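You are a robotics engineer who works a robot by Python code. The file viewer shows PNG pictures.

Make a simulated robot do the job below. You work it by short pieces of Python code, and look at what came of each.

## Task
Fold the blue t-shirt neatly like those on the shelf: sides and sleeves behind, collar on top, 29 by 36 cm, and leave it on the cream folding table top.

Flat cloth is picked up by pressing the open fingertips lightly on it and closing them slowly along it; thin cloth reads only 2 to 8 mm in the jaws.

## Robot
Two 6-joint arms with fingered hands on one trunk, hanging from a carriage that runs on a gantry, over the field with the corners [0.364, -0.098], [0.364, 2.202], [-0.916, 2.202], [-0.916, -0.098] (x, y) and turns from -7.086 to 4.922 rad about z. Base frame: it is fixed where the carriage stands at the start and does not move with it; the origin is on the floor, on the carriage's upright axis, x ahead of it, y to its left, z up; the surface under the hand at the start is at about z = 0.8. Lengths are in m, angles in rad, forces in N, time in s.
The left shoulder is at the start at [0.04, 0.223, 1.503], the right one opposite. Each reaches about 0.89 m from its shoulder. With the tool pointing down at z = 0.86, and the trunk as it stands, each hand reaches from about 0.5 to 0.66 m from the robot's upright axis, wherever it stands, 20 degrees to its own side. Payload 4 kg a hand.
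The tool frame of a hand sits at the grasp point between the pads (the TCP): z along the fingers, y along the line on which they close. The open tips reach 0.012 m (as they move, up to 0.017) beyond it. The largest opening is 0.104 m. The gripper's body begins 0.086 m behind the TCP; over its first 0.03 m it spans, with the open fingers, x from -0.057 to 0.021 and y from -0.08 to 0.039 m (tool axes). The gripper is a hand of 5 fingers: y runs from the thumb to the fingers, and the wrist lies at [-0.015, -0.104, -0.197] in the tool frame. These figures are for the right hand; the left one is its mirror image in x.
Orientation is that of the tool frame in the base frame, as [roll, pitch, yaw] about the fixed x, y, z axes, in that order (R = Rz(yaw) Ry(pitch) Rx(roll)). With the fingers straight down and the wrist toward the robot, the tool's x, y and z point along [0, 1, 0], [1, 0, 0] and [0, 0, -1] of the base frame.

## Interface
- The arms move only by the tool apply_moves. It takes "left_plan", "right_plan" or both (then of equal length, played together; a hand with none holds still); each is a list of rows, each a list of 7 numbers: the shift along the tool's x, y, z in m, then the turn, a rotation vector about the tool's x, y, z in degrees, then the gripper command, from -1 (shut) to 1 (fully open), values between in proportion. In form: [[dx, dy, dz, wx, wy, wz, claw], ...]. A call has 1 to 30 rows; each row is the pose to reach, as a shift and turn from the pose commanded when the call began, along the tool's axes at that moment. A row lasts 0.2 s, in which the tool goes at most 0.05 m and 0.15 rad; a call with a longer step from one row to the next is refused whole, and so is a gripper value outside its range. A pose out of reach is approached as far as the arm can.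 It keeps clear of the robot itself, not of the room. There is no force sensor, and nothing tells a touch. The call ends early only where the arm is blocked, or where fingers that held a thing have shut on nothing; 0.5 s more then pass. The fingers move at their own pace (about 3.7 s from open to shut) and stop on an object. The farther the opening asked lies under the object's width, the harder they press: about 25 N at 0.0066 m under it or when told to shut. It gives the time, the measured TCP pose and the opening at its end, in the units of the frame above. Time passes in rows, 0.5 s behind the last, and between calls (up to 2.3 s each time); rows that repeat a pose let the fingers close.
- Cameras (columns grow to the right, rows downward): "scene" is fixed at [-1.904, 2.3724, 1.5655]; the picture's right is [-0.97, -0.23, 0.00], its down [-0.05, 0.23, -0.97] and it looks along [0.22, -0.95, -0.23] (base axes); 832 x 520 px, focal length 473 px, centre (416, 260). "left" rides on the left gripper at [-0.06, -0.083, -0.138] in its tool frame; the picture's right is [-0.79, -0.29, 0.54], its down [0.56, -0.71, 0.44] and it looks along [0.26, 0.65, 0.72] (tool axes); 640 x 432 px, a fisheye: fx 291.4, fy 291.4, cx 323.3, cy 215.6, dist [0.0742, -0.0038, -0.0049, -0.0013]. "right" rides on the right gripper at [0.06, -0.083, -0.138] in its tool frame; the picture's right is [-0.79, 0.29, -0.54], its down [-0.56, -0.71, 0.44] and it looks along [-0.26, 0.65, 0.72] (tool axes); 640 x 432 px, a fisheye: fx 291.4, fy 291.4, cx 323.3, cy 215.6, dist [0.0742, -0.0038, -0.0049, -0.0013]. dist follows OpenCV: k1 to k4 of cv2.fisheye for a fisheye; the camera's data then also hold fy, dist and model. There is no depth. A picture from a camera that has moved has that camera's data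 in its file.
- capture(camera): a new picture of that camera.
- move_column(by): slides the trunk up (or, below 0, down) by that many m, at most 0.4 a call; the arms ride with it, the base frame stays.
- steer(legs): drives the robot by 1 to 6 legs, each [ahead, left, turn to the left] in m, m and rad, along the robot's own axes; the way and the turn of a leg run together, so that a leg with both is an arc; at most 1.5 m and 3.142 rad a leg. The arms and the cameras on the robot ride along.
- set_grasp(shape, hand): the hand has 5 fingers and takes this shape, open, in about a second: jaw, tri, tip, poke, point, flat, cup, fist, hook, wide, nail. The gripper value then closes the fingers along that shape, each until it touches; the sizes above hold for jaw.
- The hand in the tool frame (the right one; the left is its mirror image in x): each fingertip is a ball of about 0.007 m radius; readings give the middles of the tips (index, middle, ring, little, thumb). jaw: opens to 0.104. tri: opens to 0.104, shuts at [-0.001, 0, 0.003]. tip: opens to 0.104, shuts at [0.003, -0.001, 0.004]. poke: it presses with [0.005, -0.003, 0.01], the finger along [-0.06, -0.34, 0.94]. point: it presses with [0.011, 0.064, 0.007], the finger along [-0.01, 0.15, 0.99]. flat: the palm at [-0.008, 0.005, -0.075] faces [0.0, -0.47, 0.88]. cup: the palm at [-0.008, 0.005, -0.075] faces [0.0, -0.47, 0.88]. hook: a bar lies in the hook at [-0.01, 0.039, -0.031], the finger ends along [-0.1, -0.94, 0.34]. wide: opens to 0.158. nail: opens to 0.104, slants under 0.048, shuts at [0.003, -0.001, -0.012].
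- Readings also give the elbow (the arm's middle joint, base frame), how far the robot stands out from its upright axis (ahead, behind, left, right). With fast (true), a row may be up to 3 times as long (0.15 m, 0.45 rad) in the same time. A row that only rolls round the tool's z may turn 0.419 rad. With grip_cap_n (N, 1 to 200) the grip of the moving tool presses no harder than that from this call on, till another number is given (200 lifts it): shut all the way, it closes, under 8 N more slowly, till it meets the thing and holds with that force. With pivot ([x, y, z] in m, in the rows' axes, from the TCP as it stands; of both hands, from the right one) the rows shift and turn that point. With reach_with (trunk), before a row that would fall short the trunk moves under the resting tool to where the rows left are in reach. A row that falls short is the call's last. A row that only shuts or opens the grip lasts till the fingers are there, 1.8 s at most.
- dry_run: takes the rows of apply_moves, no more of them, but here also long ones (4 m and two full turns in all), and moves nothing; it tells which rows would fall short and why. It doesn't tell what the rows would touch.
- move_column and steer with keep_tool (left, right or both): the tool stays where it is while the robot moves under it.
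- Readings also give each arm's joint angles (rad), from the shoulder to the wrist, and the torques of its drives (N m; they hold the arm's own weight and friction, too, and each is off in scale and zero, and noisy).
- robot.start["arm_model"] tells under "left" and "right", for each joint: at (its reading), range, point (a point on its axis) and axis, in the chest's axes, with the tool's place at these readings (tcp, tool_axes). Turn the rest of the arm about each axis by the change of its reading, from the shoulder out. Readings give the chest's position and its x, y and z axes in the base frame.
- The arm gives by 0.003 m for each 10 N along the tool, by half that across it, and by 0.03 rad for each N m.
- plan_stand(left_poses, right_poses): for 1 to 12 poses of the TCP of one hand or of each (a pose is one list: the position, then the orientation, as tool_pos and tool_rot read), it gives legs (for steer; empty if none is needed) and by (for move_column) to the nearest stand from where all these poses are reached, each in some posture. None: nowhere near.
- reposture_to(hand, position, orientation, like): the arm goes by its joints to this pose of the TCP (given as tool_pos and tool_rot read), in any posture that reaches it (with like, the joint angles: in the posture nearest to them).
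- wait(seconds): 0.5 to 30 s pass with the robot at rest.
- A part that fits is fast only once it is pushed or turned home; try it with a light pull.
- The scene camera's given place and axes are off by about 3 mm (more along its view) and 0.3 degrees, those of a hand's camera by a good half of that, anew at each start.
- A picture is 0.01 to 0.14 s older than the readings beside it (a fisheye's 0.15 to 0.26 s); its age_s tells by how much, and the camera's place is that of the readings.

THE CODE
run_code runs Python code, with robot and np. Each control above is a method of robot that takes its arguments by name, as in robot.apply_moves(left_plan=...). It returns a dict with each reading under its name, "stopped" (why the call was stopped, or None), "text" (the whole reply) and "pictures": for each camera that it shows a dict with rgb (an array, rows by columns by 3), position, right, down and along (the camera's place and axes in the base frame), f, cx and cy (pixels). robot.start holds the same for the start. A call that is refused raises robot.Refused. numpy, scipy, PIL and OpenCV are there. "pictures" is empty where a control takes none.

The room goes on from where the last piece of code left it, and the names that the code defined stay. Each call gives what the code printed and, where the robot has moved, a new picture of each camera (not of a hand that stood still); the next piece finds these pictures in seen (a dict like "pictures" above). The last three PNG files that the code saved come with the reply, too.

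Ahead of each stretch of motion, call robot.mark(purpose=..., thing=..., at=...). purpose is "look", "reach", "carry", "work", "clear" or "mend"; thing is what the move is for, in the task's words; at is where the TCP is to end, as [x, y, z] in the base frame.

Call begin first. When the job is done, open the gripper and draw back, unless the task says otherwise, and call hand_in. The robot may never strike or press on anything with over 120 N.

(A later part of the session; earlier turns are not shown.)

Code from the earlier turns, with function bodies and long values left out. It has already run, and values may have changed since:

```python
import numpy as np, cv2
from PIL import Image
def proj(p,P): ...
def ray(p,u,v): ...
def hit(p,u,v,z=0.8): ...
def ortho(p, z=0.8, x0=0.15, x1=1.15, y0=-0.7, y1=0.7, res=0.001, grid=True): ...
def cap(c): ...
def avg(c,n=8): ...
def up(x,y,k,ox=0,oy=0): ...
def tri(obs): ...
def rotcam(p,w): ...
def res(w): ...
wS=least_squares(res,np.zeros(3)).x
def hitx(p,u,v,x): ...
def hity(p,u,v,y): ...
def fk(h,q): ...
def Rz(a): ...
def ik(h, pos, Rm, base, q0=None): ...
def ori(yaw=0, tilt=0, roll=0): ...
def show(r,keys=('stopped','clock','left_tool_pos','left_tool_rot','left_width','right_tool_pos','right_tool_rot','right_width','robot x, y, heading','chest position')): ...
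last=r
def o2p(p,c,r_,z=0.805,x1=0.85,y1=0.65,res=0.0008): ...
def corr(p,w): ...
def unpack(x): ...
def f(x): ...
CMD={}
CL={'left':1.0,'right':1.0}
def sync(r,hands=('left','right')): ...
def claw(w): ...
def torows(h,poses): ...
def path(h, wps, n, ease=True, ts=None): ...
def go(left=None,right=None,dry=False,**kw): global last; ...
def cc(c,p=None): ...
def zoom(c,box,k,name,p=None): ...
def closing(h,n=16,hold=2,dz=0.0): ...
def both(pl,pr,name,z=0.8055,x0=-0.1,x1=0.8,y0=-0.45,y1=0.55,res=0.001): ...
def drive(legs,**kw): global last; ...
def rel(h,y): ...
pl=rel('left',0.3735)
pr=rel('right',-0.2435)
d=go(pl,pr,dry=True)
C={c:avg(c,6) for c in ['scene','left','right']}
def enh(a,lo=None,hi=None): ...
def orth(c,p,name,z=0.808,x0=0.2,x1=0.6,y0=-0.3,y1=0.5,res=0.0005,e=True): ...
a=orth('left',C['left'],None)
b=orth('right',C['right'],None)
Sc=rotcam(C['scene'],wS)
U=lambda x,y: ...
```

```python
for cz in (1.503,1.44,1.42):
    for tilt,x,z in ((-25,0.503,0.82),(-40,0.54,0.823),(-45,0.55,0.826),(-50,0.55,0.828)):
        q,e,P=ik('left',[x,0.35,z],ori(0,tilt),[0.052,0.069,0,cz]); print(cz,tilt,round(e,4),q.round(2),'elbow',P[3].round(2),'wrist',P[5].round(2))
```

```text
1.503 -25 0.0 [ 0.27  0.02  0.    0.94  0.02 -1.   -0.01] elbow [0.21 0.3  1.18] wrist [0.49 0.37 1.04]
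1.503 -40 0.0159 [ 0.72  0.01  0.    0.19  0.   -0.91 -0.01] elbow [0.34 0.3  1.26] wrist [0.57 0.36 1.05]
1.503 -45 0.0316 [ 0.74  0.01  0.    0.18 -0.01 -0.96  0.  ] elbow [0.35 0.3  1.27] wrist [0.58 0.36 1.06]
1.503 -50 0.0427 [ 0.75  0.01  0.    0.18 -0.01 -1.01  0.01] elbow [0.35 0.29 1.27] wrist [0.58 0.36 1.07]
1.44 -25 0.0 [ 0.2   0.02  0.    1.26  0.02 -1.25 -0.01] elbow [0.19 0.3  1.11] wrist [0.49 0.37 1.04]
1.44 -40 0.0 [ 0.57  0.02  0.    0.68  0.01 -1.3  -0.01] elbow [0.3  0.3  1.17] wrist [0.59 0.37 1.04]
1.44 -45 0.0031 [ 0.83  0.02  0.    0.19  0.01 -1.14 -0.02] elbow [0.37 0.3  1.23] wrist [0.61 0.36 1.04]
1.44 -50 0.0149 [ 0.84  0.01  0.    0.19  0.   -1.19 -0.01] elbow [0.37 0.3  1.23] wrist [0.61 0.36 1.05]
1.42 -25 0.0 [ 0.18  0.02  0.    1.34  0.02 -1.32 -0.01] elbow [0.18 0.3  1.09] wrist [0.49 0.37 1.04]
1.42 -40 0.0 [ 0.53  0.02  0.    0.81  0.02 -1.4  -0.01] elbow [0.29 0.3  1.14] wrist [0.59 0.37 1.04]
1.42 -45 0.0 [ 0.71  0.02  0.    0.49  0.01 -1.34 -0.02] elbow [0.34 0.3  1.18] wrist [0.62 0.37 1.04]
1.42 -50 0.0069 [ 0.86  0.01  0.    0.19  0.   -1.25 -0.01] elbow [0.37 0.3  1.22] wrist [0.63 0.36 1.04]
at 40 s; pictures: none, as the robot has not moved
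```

```python
r=robot.capture(camera='right'); show(r); print(CMD,CL)
both(cap('left'),r['pictures']['right'],'b.png',x0=0.1,x1=0.7,res=0.001,z=0.808)
```

```text
stopped None
clock None
left_tool_pos None
left_tool_rot None
left_width None
right_tool_pos None
right_tool_rot None
right_width None
robot x, y, heading None
chest position None
{'left': (array([0.47  , 0.3735, 0.94  ]), array([[ 0.        ,  0.93969262, -0.34202014],
       [ 1.        ,  0.        ,  0.        ],
       [ 0.        , -0.34202014, -0.93969262]])), 'right': (array([ 0.47  , -0.2435,  0.94  ]), array([[ 0.        ,  0.93969262, -0.34202014],
       [ 1.        ,  0.        ,  0.        ],
       [ 0.        , -0.34202014, -0.93969262]]))} {'left': np.float64(0.15384615384615397), 'right': np.float64(0.15384615384615397)}
at 40 s; pictures: b.png
```

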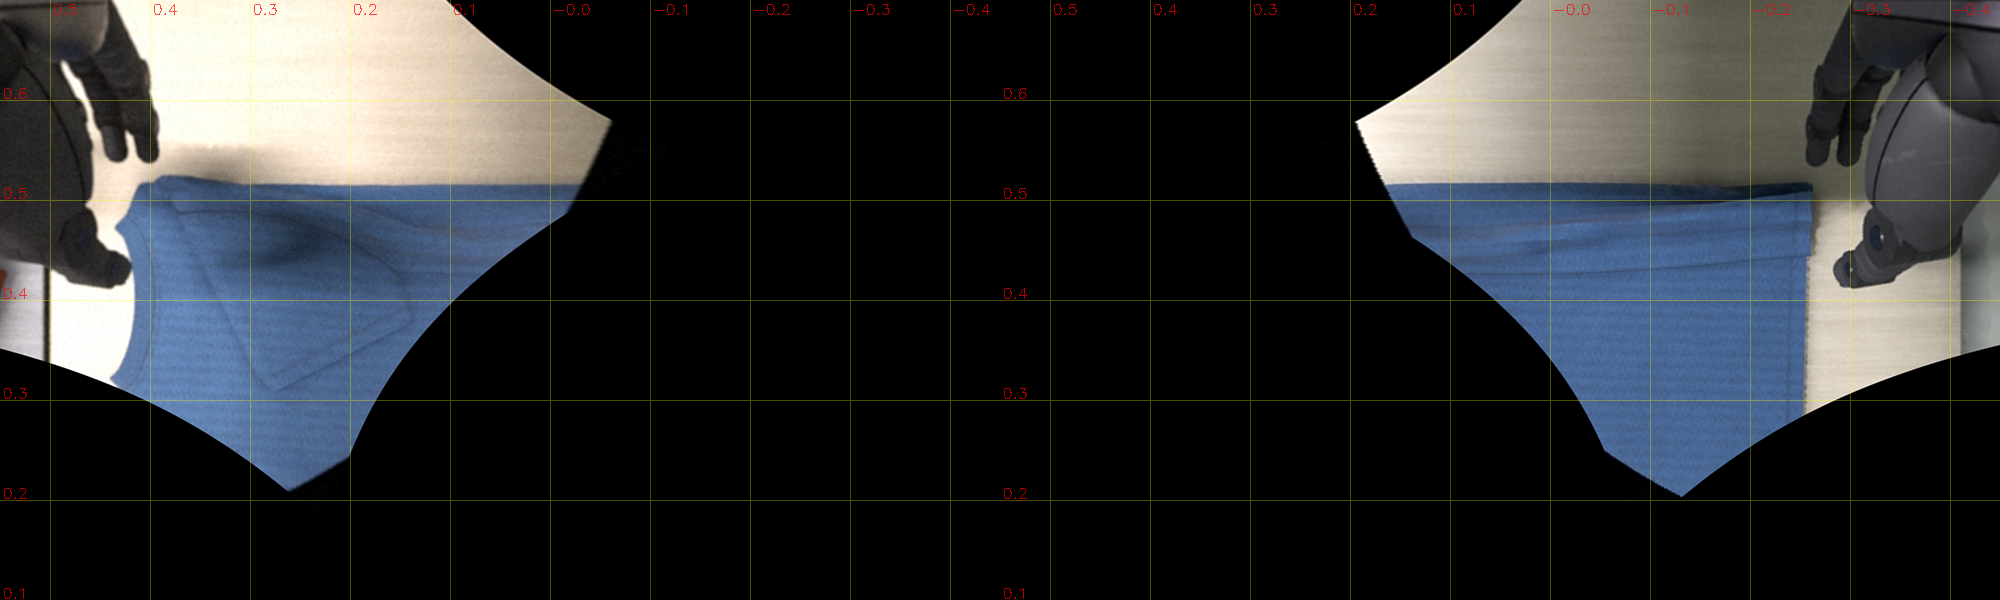

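```python
def column(by,**kw):
    global last
    z0=last['chest position'][2]
    r=robot.move_column(by=by,**kw); last=r; dz=r['chest position'][2]-z0
    for h in('left','right'):
        if kw.get('keep_tool') in (h,'both'): continue
        CMD[h]=(CMD[h][0]+np.array([0,0,dz]),CMD[h][1])
    show(r); print('cmd',CMD['left'][0].round(4),CMD['right'][0].round(4)); return r
robot.mark(purpose="mend",thing="blue t-shirt",at=[0.504,0.355,0.828])
column(-0.06)
pl=path('left',[([0.502,0.357,0.862],ori(0,-22),claw(0.046)),([0.504,0.355,0.829],ori(0,-22),claw(0.046))],6)
pr=path('right',[([0.498,-0.228,0.862],ori(0,-22),claw(0.046)),([0.500,-0.226,0.826],ori(0,-22),claw(0.046))],6)
r=go(pl,pr)
PL,PR=avg('left',3),avg('right',3)
Image.fromarray(enh(PL['rgb'][120:400,230:560])).resize((1320,1120),Image.BICUBIC).save('a.png')
Image.fromarray(enh(PR['rgb'][120:400,80:410])).resize((1320,1120),Image.BICUBIC).save('b.png')
```

```text
stopped None
clock 40.8
left_tool_pos [0.4694, 0.3739, 0.8831]
left_tool_rot [-2.796, 0.003, 1.568]
left_width 0.0582
right_tool_pos [0.469, -0.2428, 0.8807]
right_tool_rot [-2.793, 0.0, 1.574]
right_width 0.0609
robot x, y, heading [0.0518, 0.068, -0.005]
chest position [0.0518, 0.0689, 1.4423]
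cmd [0.47   0.3735 0.8797] [ 0.47   -0.2435  0.8797]
stopped None
clock 42.5
left_tool_pos [0.5033, 0.3552, 0.8321]
left_tool_rot [-2.766, 0.005, 1.569]
left_width 0.0465
right_tool_pos [0.4991, -0.2252, 0.8269]
right_tool_rot [-2.758, 0.005, 1.574]
right_width 0.0459
robot x, y, heading [0.0518, 0.068, -0.005]
chest position [0.0517, 0.0689, 1.4424]
left cmd [0.504 0.355 0.829] tips [[-0.0082, 0.0299, 0.0048], [0.0103, 0.0297, 0.0039], [0.0296, 0.0299, -0.0004], [0.0497, 0.0312, -0.0122], [-0.0008, -0.0309, 0.0027]] tq [15.6, 0.63, -0.1, 8.09, -0.66, 0.37, 0.16] q [0.147, 0.042, 0.0, 1.351, 0.049, -1.229, -0.007]
right cmd [ 0.5   -0.226  0.826] tips [[0.008, 0.0305, 0.0042], [-0.0104, 0.0304, 0.0044], [-0.0293, 0.031, 0.0], [-0.0495, 0.031, -0.0123], [-0.0004, -0.0315, 0.0033]] tq [11.03, 1.96, -0.28, 6.83, -0.81, 0.39, 0.06] q [0.15, 0.047, 0.0, 1.33, 0.047, -1.218, -0.021]
at 42 s; pictures: scene, right, left, a.png, b.png
```

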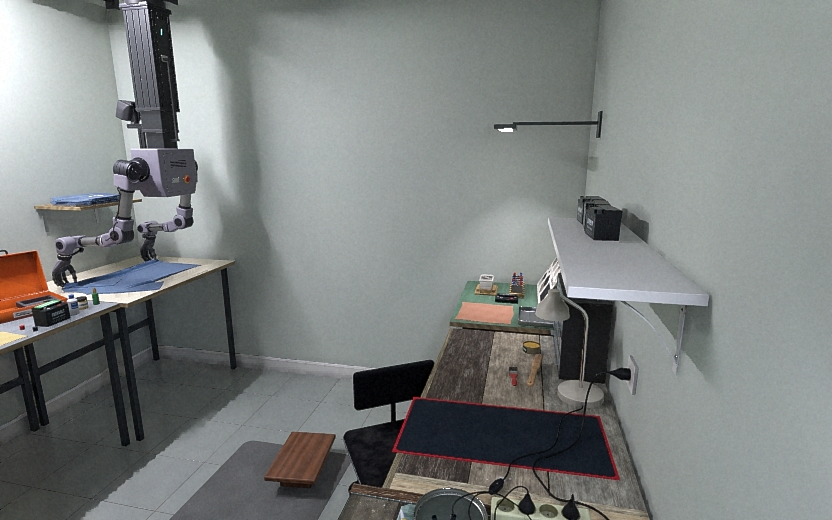

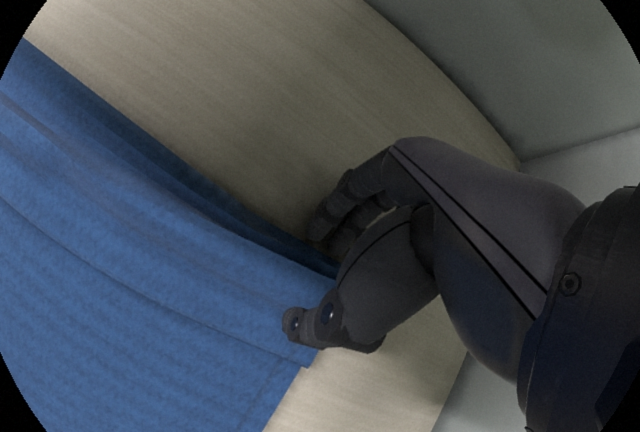

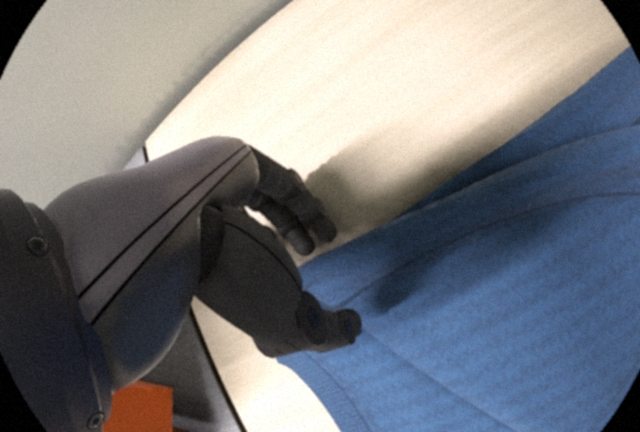

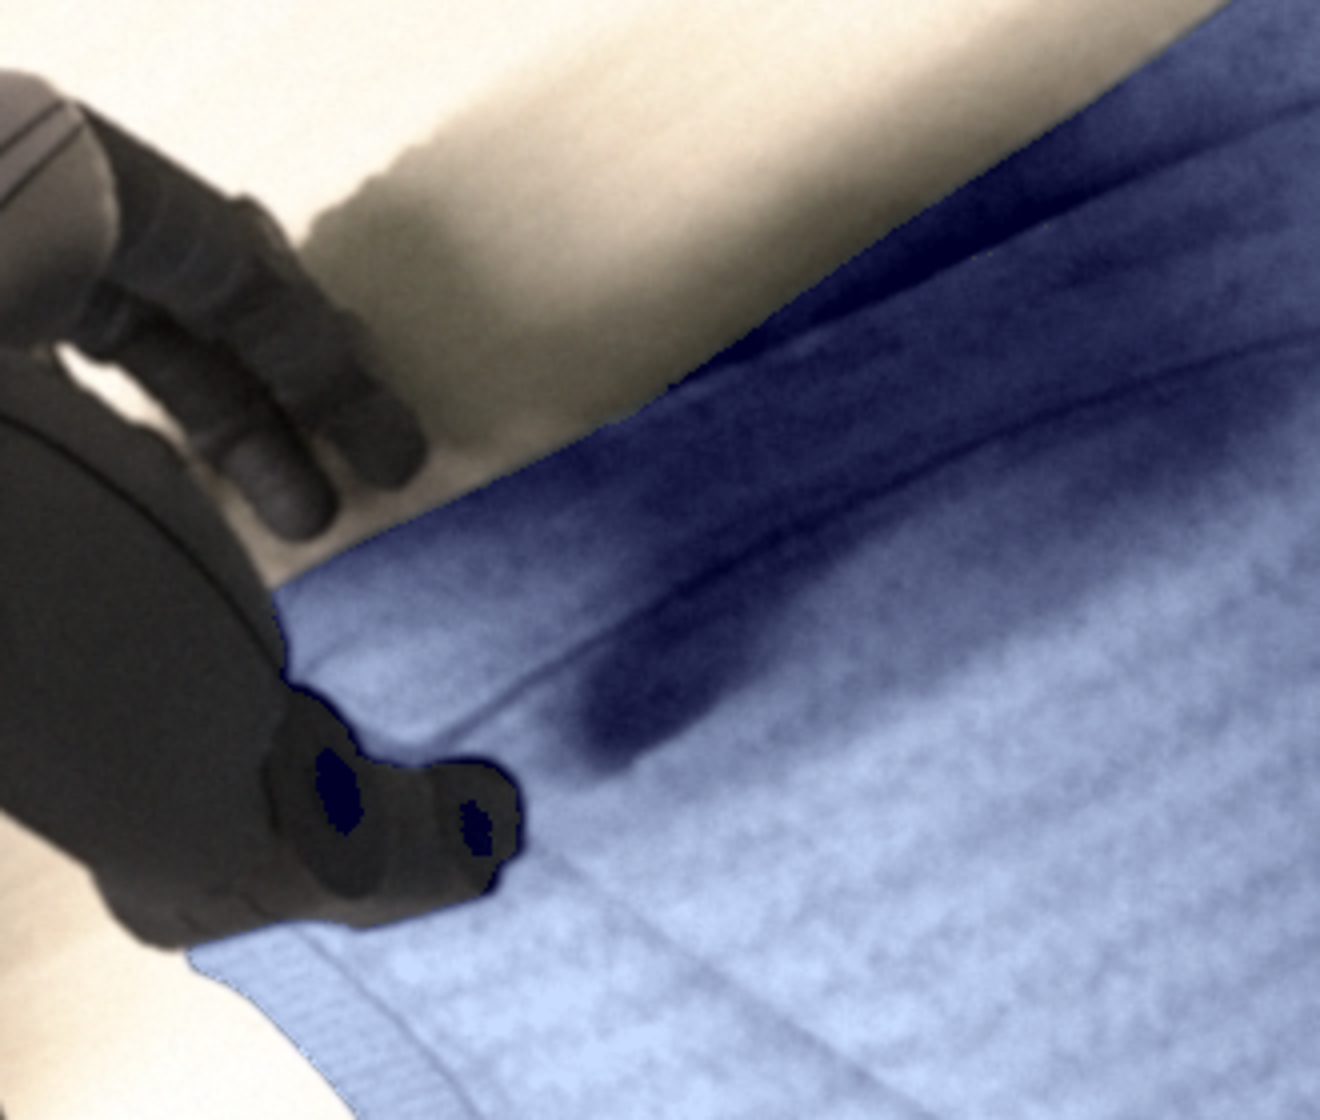

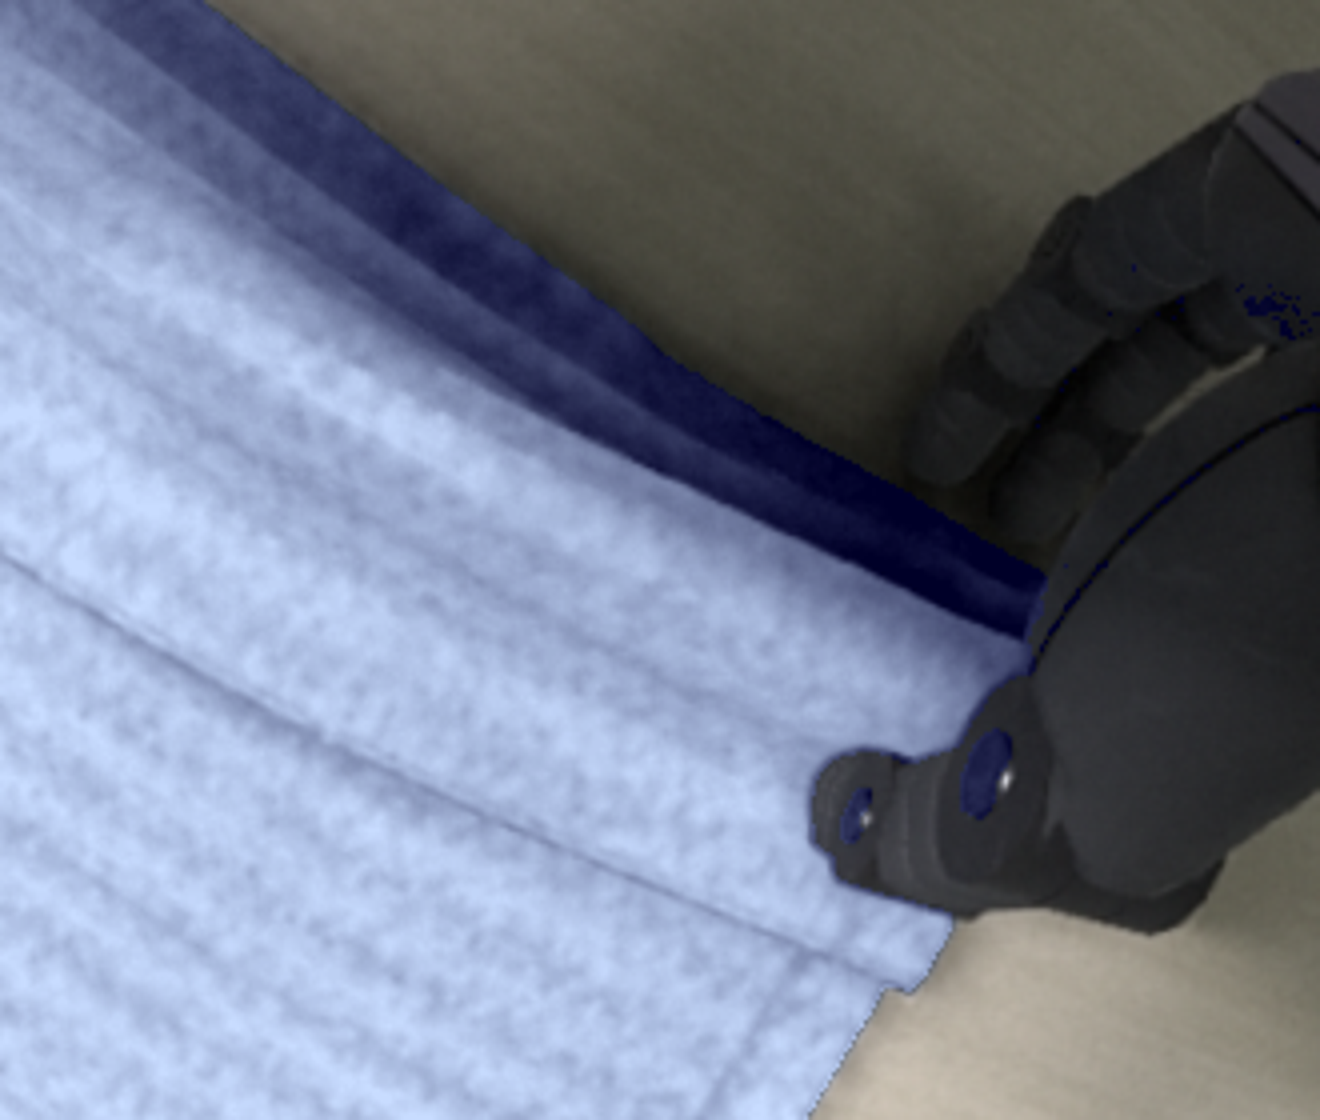

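```python
pR=cc('right',PR); pL=cc('left',PL)
print('camR',pR['position'].round(3),'camL',pL['position'].round(3))
for n,uv in [('L3',(950,605)),('L2',(965,572)),('L1',(985,543)),('crease',(780,740)),('edge',(780,925)),('L3b',(700,490)),('L2b',(720,450)),('L1b',(735,403))]:
    print(n,[hit(pR,*up(*uv,4,80,120),z)[:2].round(4).tolist() for z in (0.81,0.82,0.83)])
for n,uv in [('sil',(350,548)),('sil2',(500,478)),('merge',(660,395)),('seam',(450,735)),('seam2',(600,635)),('dent',(300,675))]:
    print(n,[hit(pL,*up(*uv,4,230,120),z)[:2].round(4).tolist() for z in (0.81,0.82,0.83,0.84)])
# two-view triangulation of marked points
pR0=cc('right',C['right']); pL0=cc('left',C['left'])
print('flap hem corner',tri([(pR,up(912,992,4,80,120)),(pR0,up(945,1025,6,110,130))]))
print('stitch x flap edge',tri([(pR,up(825,950,4,80,120)),(pR0,up(850,975,6,110,130))]))
Sx=avg('scene',8)
zoom('scene',(135,245,175,275),30,'a.png',C['scene']); zoom('scene',(55,272,105,302),26,'b.png',C['scene'])
```

```text
camR [ 0.472 -0.165  0.989] camL [0.477 0.297 0.99 ]
L3 [[0.5041, -0.2326], [0.5023, -0.2288], [0.5006, -0.2251]]
L2 [[0.5102, -0.2321], [0.5081, -0.2283], [0.5059, -0.2246]]
L1 [[0.5162, -0.2327], [0.5138, -0.229], [0.5113, -0.2252]]
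crease [[0.4714, -0.2188], [0.4714, -0.2158], [0.4715, -0.2128]]
edge [[0.4457, -0.2339], [0.4471, -0.23], [0.4486, -0.2262]]
L3b [[0.4979, -0.1876], [0.4965, -0.1864], [0.4951, -0.1851]]
L2b [[0.5049, -0.1869], [0.5031, -0.1857], [0.5013, -0.1845]]
L1b [[0.5125, -0.1849], [0.5102, -0.1838], [0.508, -0.1827]]
sil [[0.5225, 0.3657], [0.5199, 0.3619], [0.5174, 0.358], [0.5149, 0.3542]]
sil2 [[0.5184, 0.3373], [0.5161, 0.335], [0.5138, 0.3327], [0.5115, 0.3305]]
merge [[0.5153, 0.3085], [0.5131, 0.3078], [0.511, 0.3072], [0.5088, 0.3065]]
seam [[0.4871, 0.3659], [0.4865, 0.3621], [0.4859, 0.3582], [0.4854, 0.3544]]
seam2 [[0.4886, 0.3362], [0.488, 0.334], [0.4873, 0.3318], [0.4867, 0.3296]]
dent [[0.5085, 0.3848], [0.5067, 0.3799], [0.505, 0.375], [0.5032, 0.3701]]
flap hem corner (array([ 0.44495215, -0.2601359 ,  0.8096447 ]), [np.float64(0.0001), np.float64(0.0001)])
stitch x flap edge (array([ 0.44467006, -0.24212567,  0.81007563]), [np.float64(0.0007), np.float64(0.0007)])
at 42 s; pictures: a.png, b.png
```

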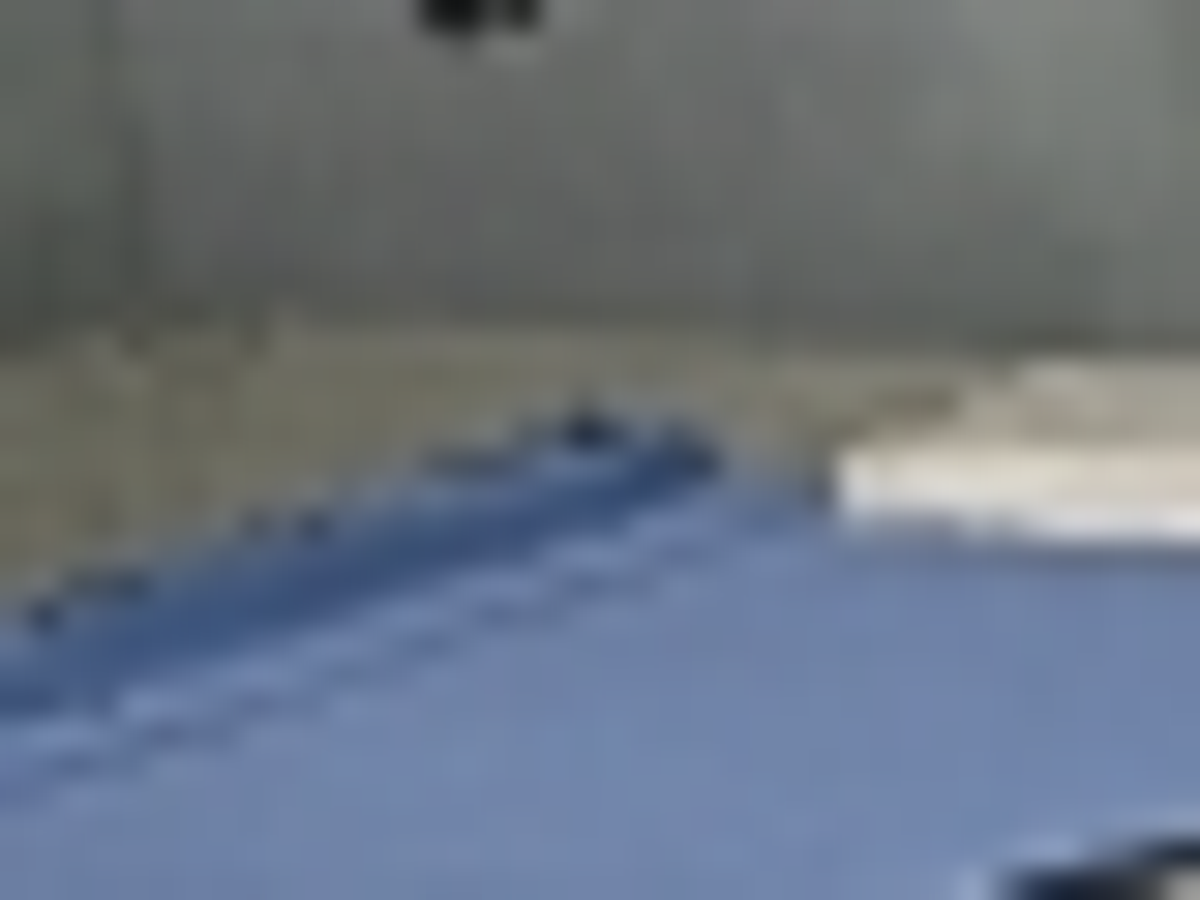

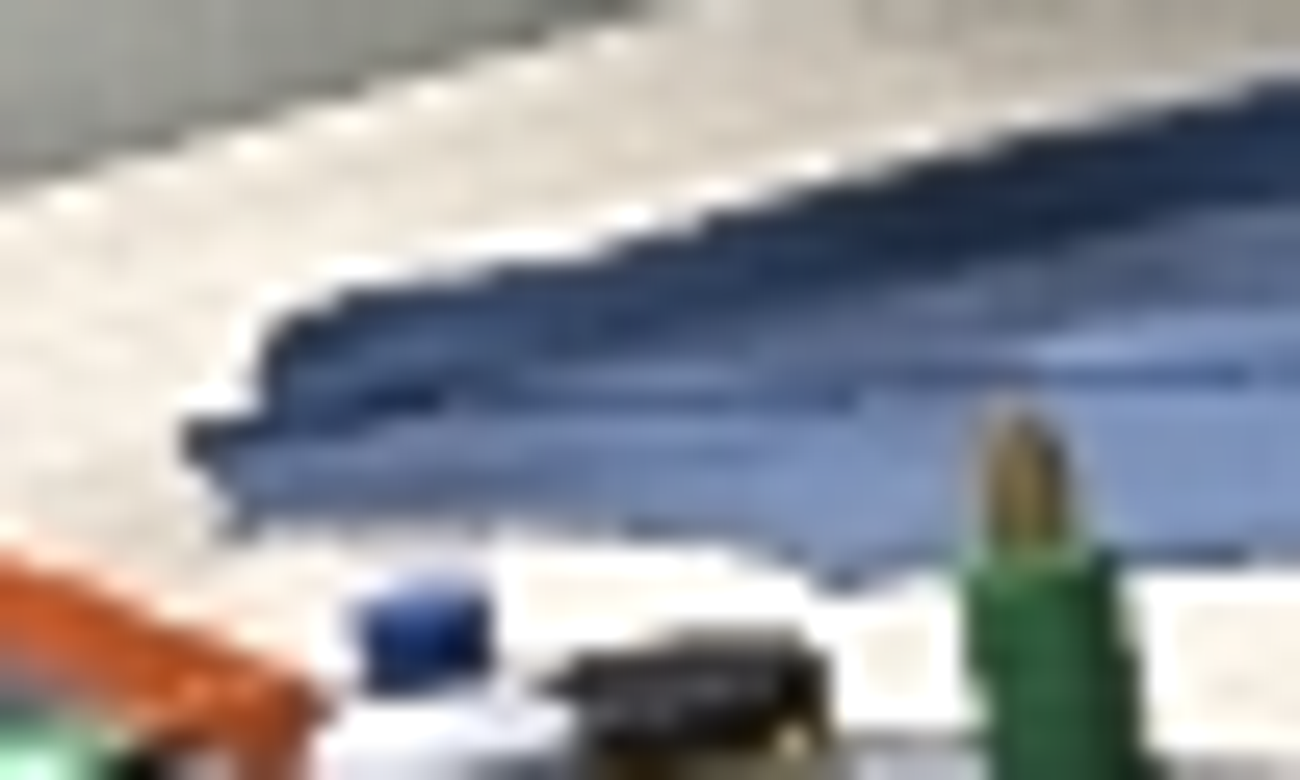

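```python
def seq(h,*parts):
    # parts: functions of h giving pose lists, each starting where the former ended
    sv=(CMD[h],CL[h]); out=[]
    for f in parts:
        ps=f(h); out+=ps; CMD[h]=(np.array(ps[-1][0],float),ps[-1][1]); CL[h]=ps[-1][2]
    CMD[h],CL[h]=sv; return out
pr=path('right',[([0.498,-0.226,0.848],ori(0,-14),claw(0.04)),([0.484,-0.226,0.846],ori(0,2),claw(0.031)),([0.482,-0.226,0.8225],ori(0,5),claw(0.03))],9,ts=[0.3,0.62,1])
pl=path('left',[([0.502,0.355,0.826],ori(0,-8),claw(0.04))],9)
r=go(pl,pr)
PL,PR=avg('left',3),avg('right',3)
Image.fromarray(enh(PR['rgb'][120:400,80:410])).resize((1320,1120),Image.BICUBIC).save('b.png')
```

```text
stopped None
clock 44.8
left_tool_pos [0.5014, 0.3554, 0.8289]
left_tool_rot [-3.007, -0.002, 1.567]
left_width 0.0412
right_tool_pos [0.4808, -0.2249, 0.8237]
right_tool_rot [3.054, -0.002, 1.576]
right_width 0.0316
robot x, y, heading [0.0518, 0.068, -0.005]
chest position [0.0517, 0.0688, 1.4424]
left cmd [0.502 0.355 0.826] tips [[-0.0076, 0.0272, 0.0044], [0.0102, 0.0269, 0.0043], [0.0282, 0.0283, -0.0002], [0.0496, 0.0278, -0.0118], [0.0001, -0.0282, 0.0026]] tq [13.85, -0.03, -0.49, 7.72, -0.7, 0.51, 0.06] q [-0.009, 0.044, 0.0, 1.484, 0.044, -0.963, -0.003]
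right cmd [ 0.482  -0.226   0.8225] tips [[0.007, 0.0225, 0.0038], [-0.0097, 0.0226, 0.0026], [-0.0284, 0.0234, -0.0003], [-0.0473, 0.023, -0.0121], [0.0, -0.0232, 0.0031]] tq [6.02, 2.13, -0.48, 7.12, -0.79, 0.66, 0.1] q [-0.171, 0.059, 0.0, 1.555, 0.073, -0.651, -0.017]
at 45 s; pictures: scene, right, left, b.png
```

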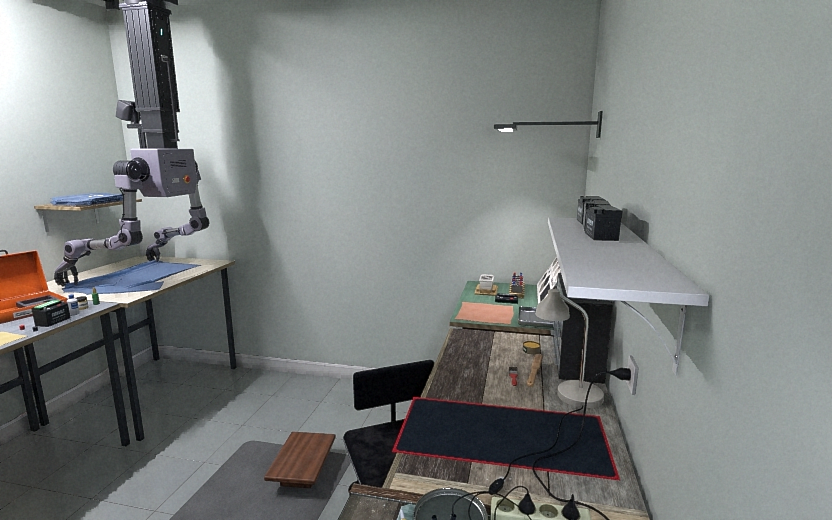

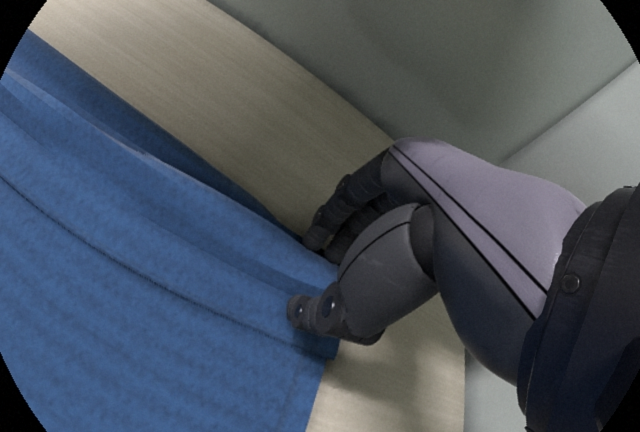

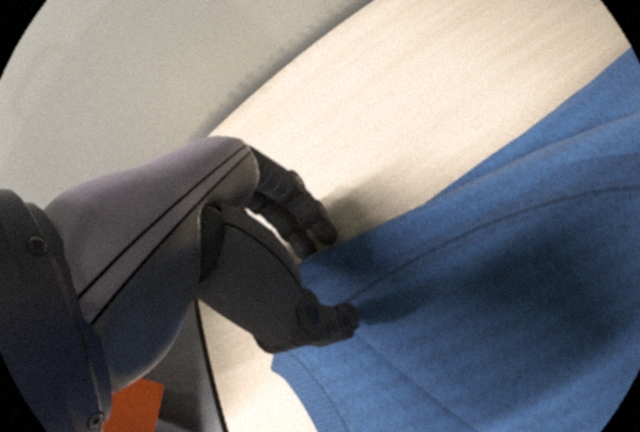

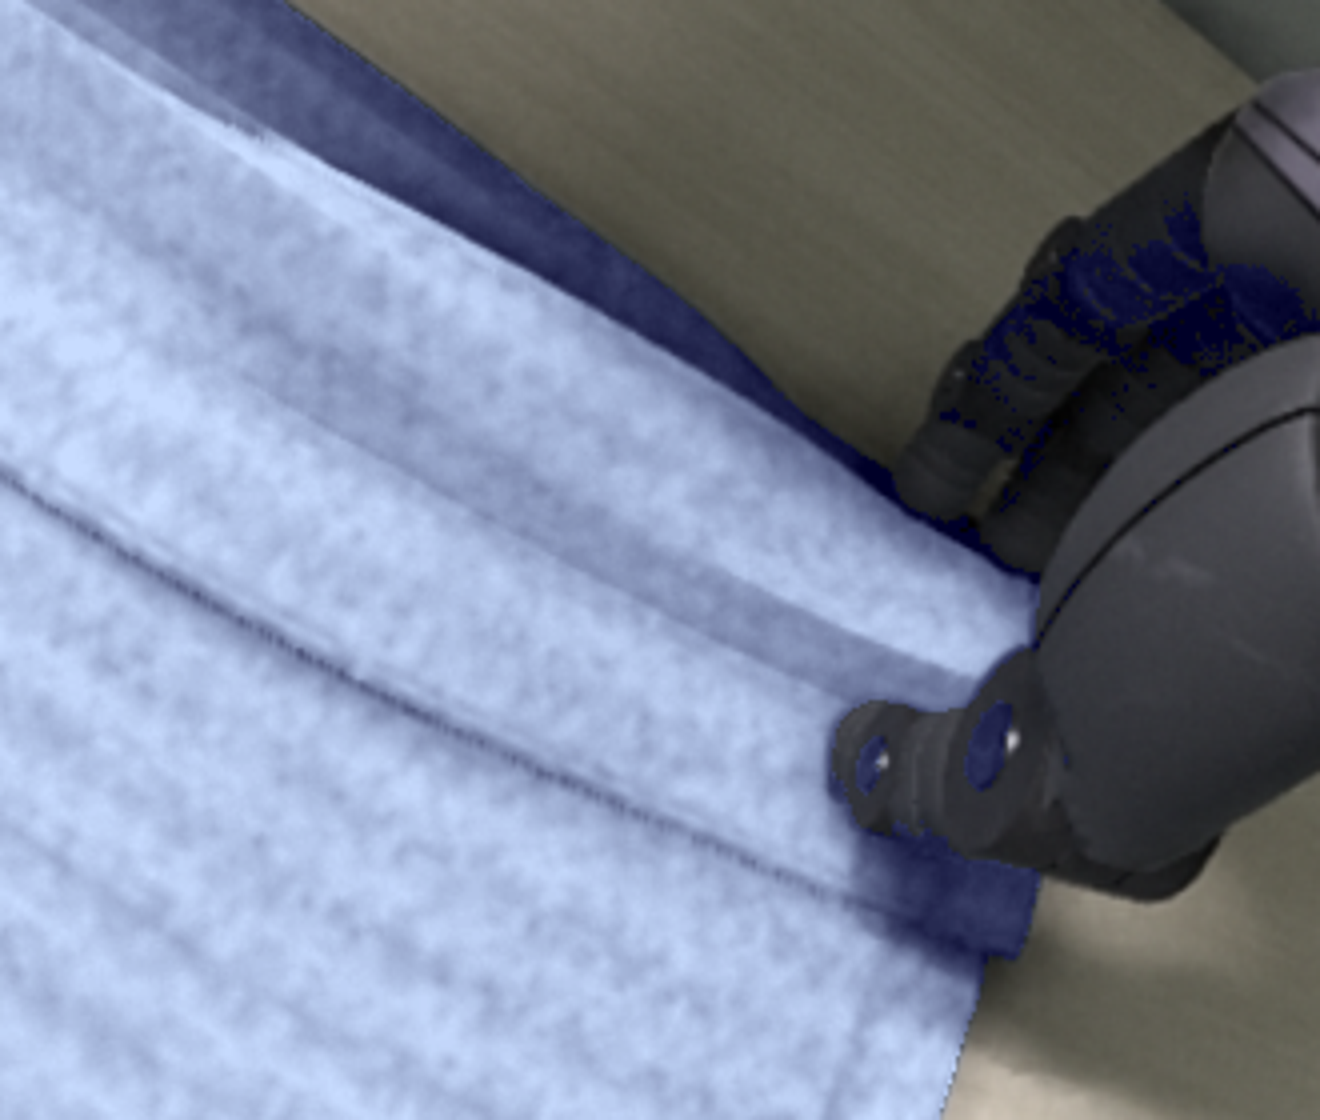

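```python
def closing2(h,d,n=8,hold=1):
    p,R=CMD[h]; c0=CL[h]
    return [(p+np.array(d)*min(1,(i+1)/n),R,c0+(-1-c0)*min(1,(i+1)/n)) for i in range(n+hold)]
r=go(closing2('left',[0.003,0,-0.001]),closing2('right',[0.012,0,0.002]))
PL,PR=avg('left',3),avg('right',3)
Image.fromarray(enh(PL['rgb'][120:400,230:560])).resize((1320,1120),Image.BICUBIC).save('a.png')
Image.fromarray(enh(PR['rgb'][120:400,80:410])).resize((1320,1120),Image.BICUBIC).save('b.png')
```

```text
stopped None
clock 47.2
left_tool_pos [0.505, 0.3551, 0.8282]
left_tool_rot [-3.007, -0.002, 1.567]
left_width 0.0
right_tool_pos [0.4928, -0.2253, 0.8257]
right_tool_rot [3.054, 0.0, 1.576]
right_width 0.0099
robot x, y, heading [0.0518, 0.068, -0.005]
chest position [0.0517, 0.0689, 1.4424]
left cmd [0.505 0.355 0.825] tips [[-0.0057, 0.0058, 0.0051], [0.0099, 0.0031, 0.0066], [0.0257, 0.0015, -0.0005], [0.0429, 0.0008, -0.0116], [-0.0002, -0.0131, 0.0041]] tq [13.0, -0.08, 0.18, 7.95, -0.73, 0.51, 0.12] q [0.002, 0.042, 0.0, 1.468, 0.044, -0.96, -0.003]
right cmd [ 0.494  -0.226   0.8245] tips [[0.0074, 0.0121, 0.0029], [-0.0101, 0.0121, 0.0033], [-0.0252, 0.0081, -0.0003], [-0.0445, 0.0086, -0.0123], [0.0008, -0.0001, -0.0015]] tq [6.97, 1.91, -0.2, 6.79, -0.81, 0.82, 0.06] q [-0.138, 0.059, 0.0, 1.532, 0.075, -0.661, -0.019]
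at 48 s; pictures: scene, right, left, a.png, b.png
```

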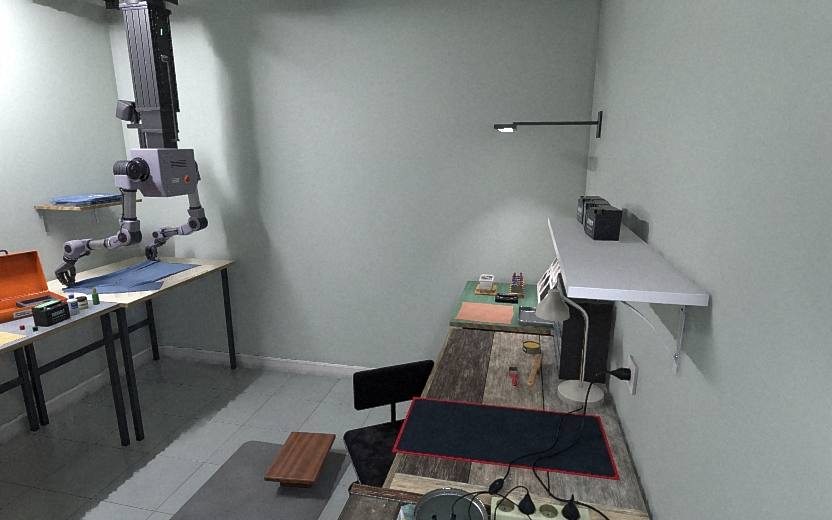

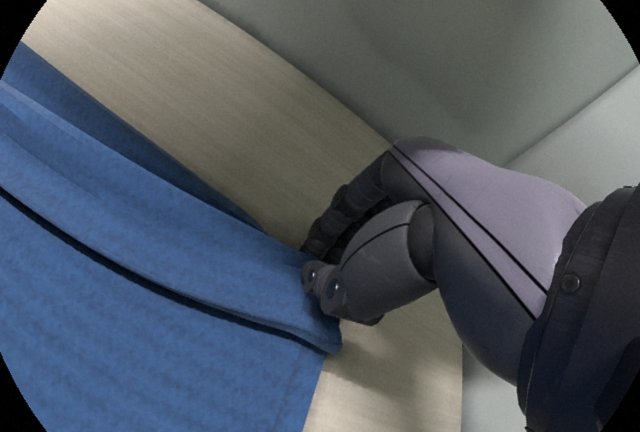

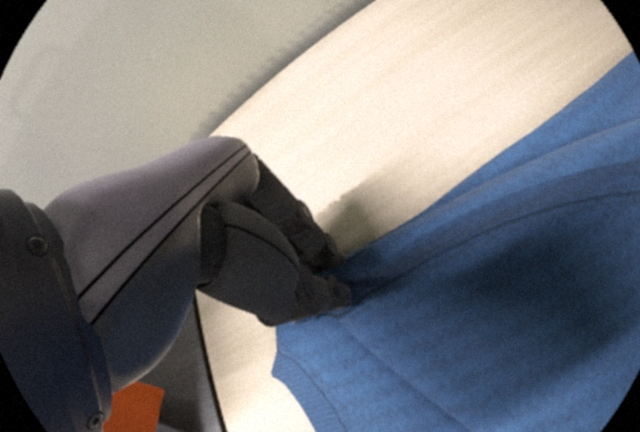

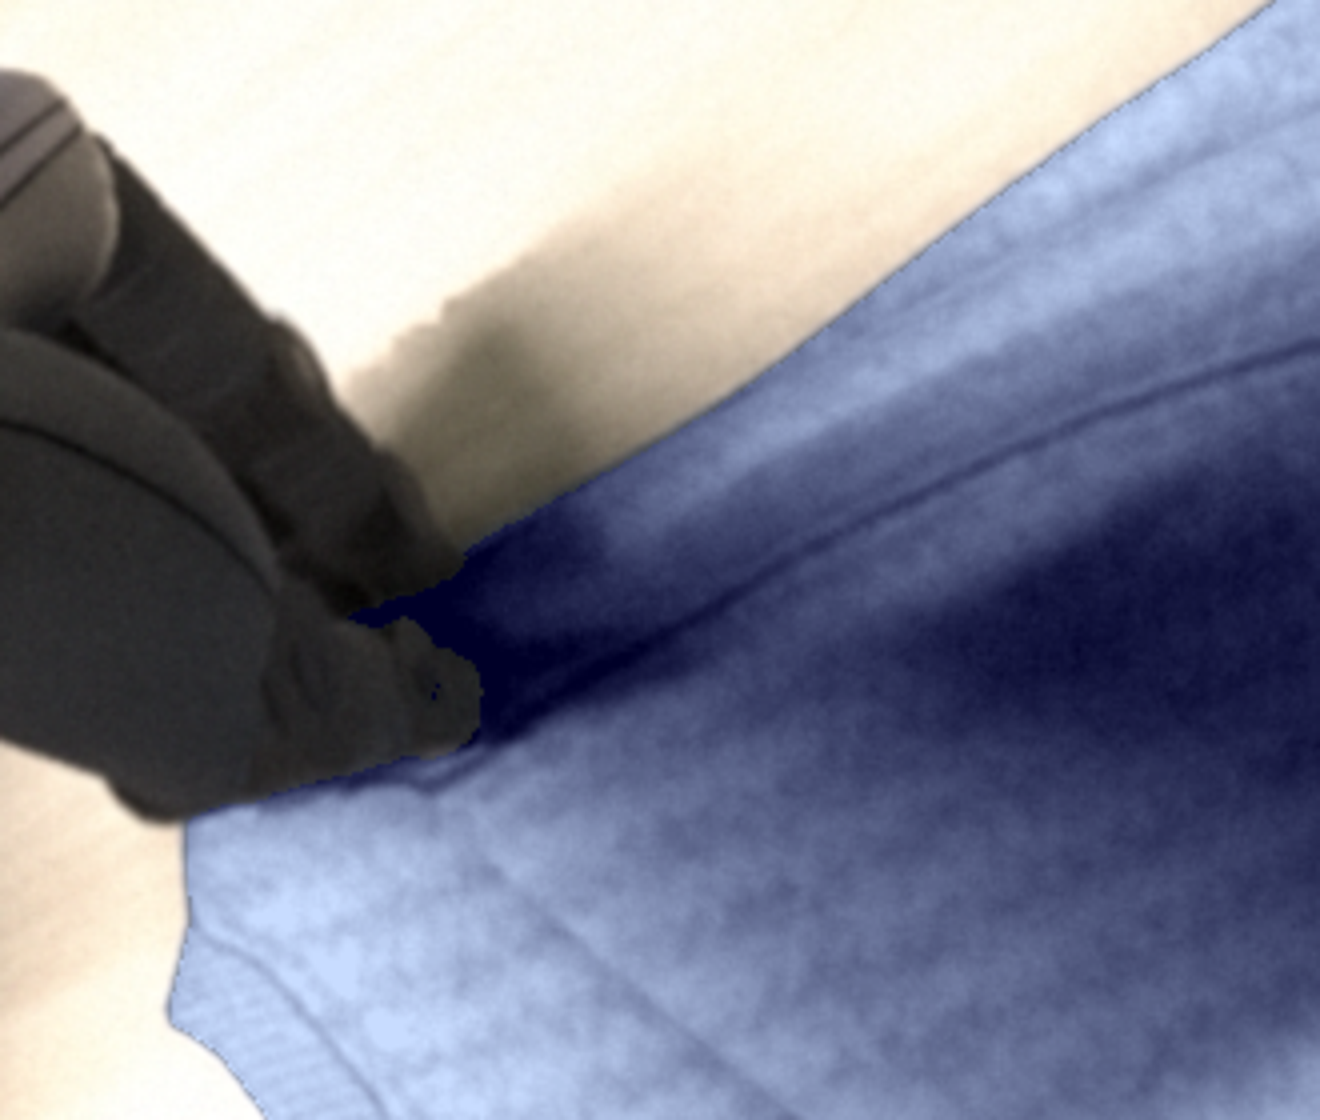

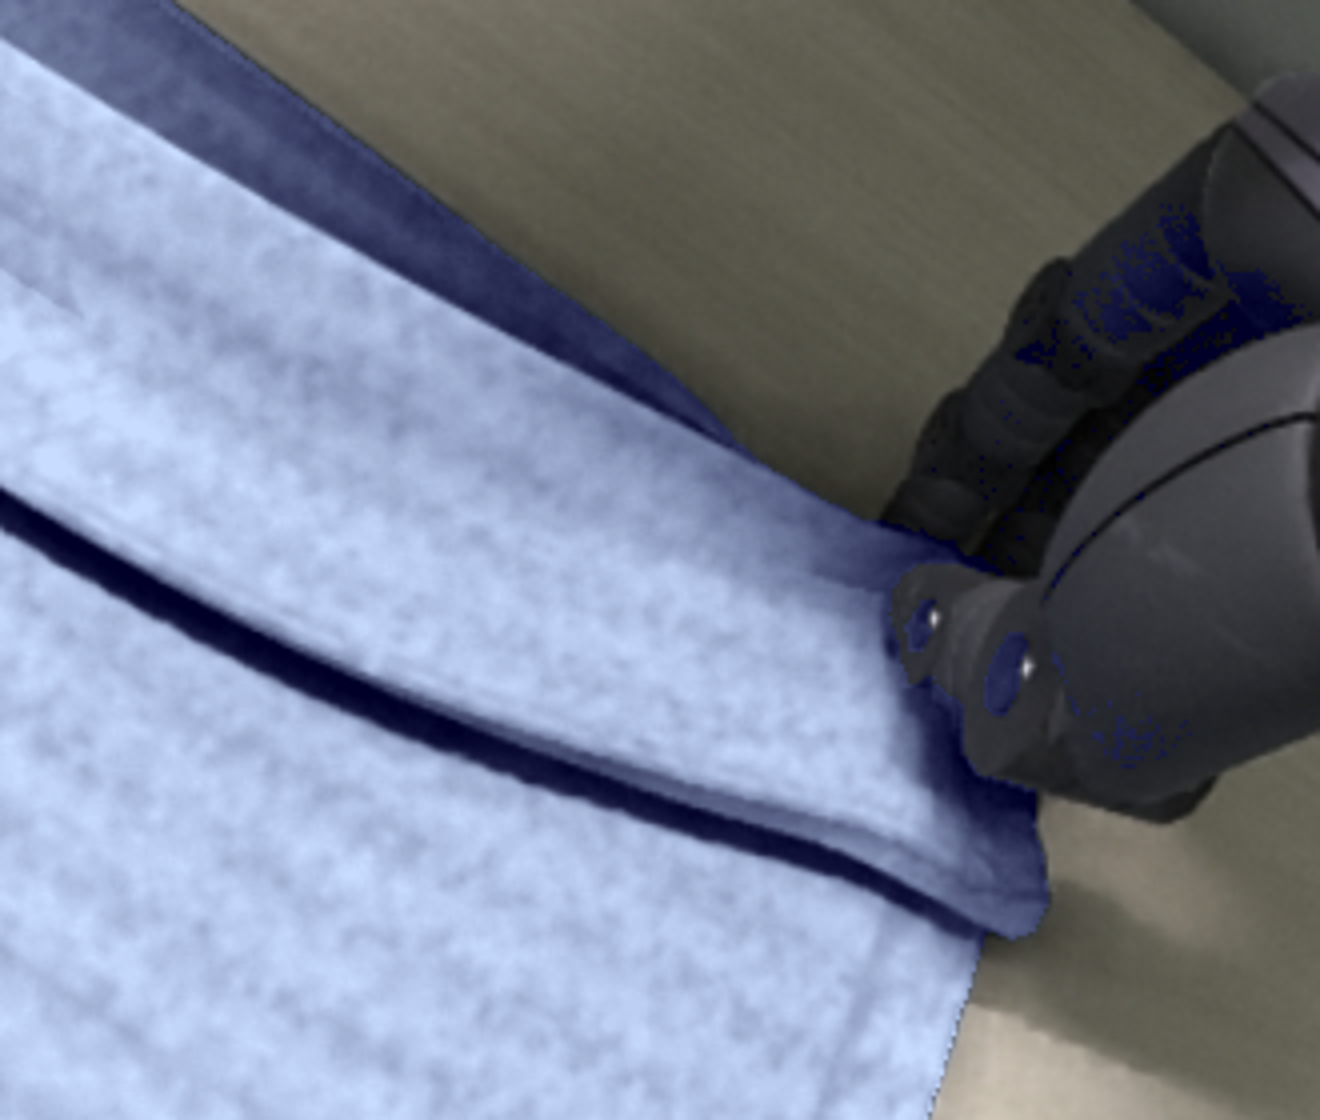

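```python
pl=path('left',[([0.555,0.357,0.829],ori(0,-20),-1)],7)
pr=path('right',[([0.560,-0.228,0.831],ori(0,-10),-1)],7)
r=go(pl,pr)
PL,PR=avg('left',3),avg('right',3)
def pair(PL,PR,name='a.png',**kw):
    a=orth('left',PL,None,**kw); b=orth('right',PR,None,**kw); Image.fromarray(np.vstack([a,b])).save(name)
pair(PL,PR,x0=0.3,x1=0.62)
zoom('scene',(45,245,205,305),10,'c.png',avg('scene',5))
```

```text
stopped None
clock 49.6
left_tool_pos [0.5548, 0.357, 0.8326]
left_tool_rot [-2.8, 0.002, 1.57]
left_width 0.0
right_tool_pos [0.559, -0.2264, 0.8322]
right_tool_rot [-2.969, -0.002, 1.577]
right_width 0.0062
robot x, y, heading [0.0518, 0.068, -0.005]
chest position [0.0517, 0.0688, 1.4424]
left cmd [0.555 0.357 0.829] tips [[-0.0058, 0.003, 0.0041], [0.0098, 0.0037, 0.0066], [0.0262, -0.0001, 0.0002], [0.0429, 0.0008, -0.0116], [0.0, -0.0108, 0.0038]] tq [19.61, -0.2, 0.34, 8.17, -0.8, 0.41, 0.04] q [0.291, 0.04, 0.0, 1.155, 0.044, -1.143, -0.016]
right cmd [ 0.56  -0.228  0.831] tips [[0.0067, 0.0117, 0.0041], [-0.0098, 0.0116, 0.0041], [-0.0259, 0.0057, 0.0], [-0.0448, 0.0069, -0.0125], [0.0011, -0.0012, 0.0001]] tq [12.21, 1.39, -0.37, 6.71, -0.88, 0.63, 0.09] q [0.199, 0.051, 0.0, 1.255, 0.066, -0.983, -0.033]
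at 50 s; pictures: scene, right, left, a.png, c.png
```

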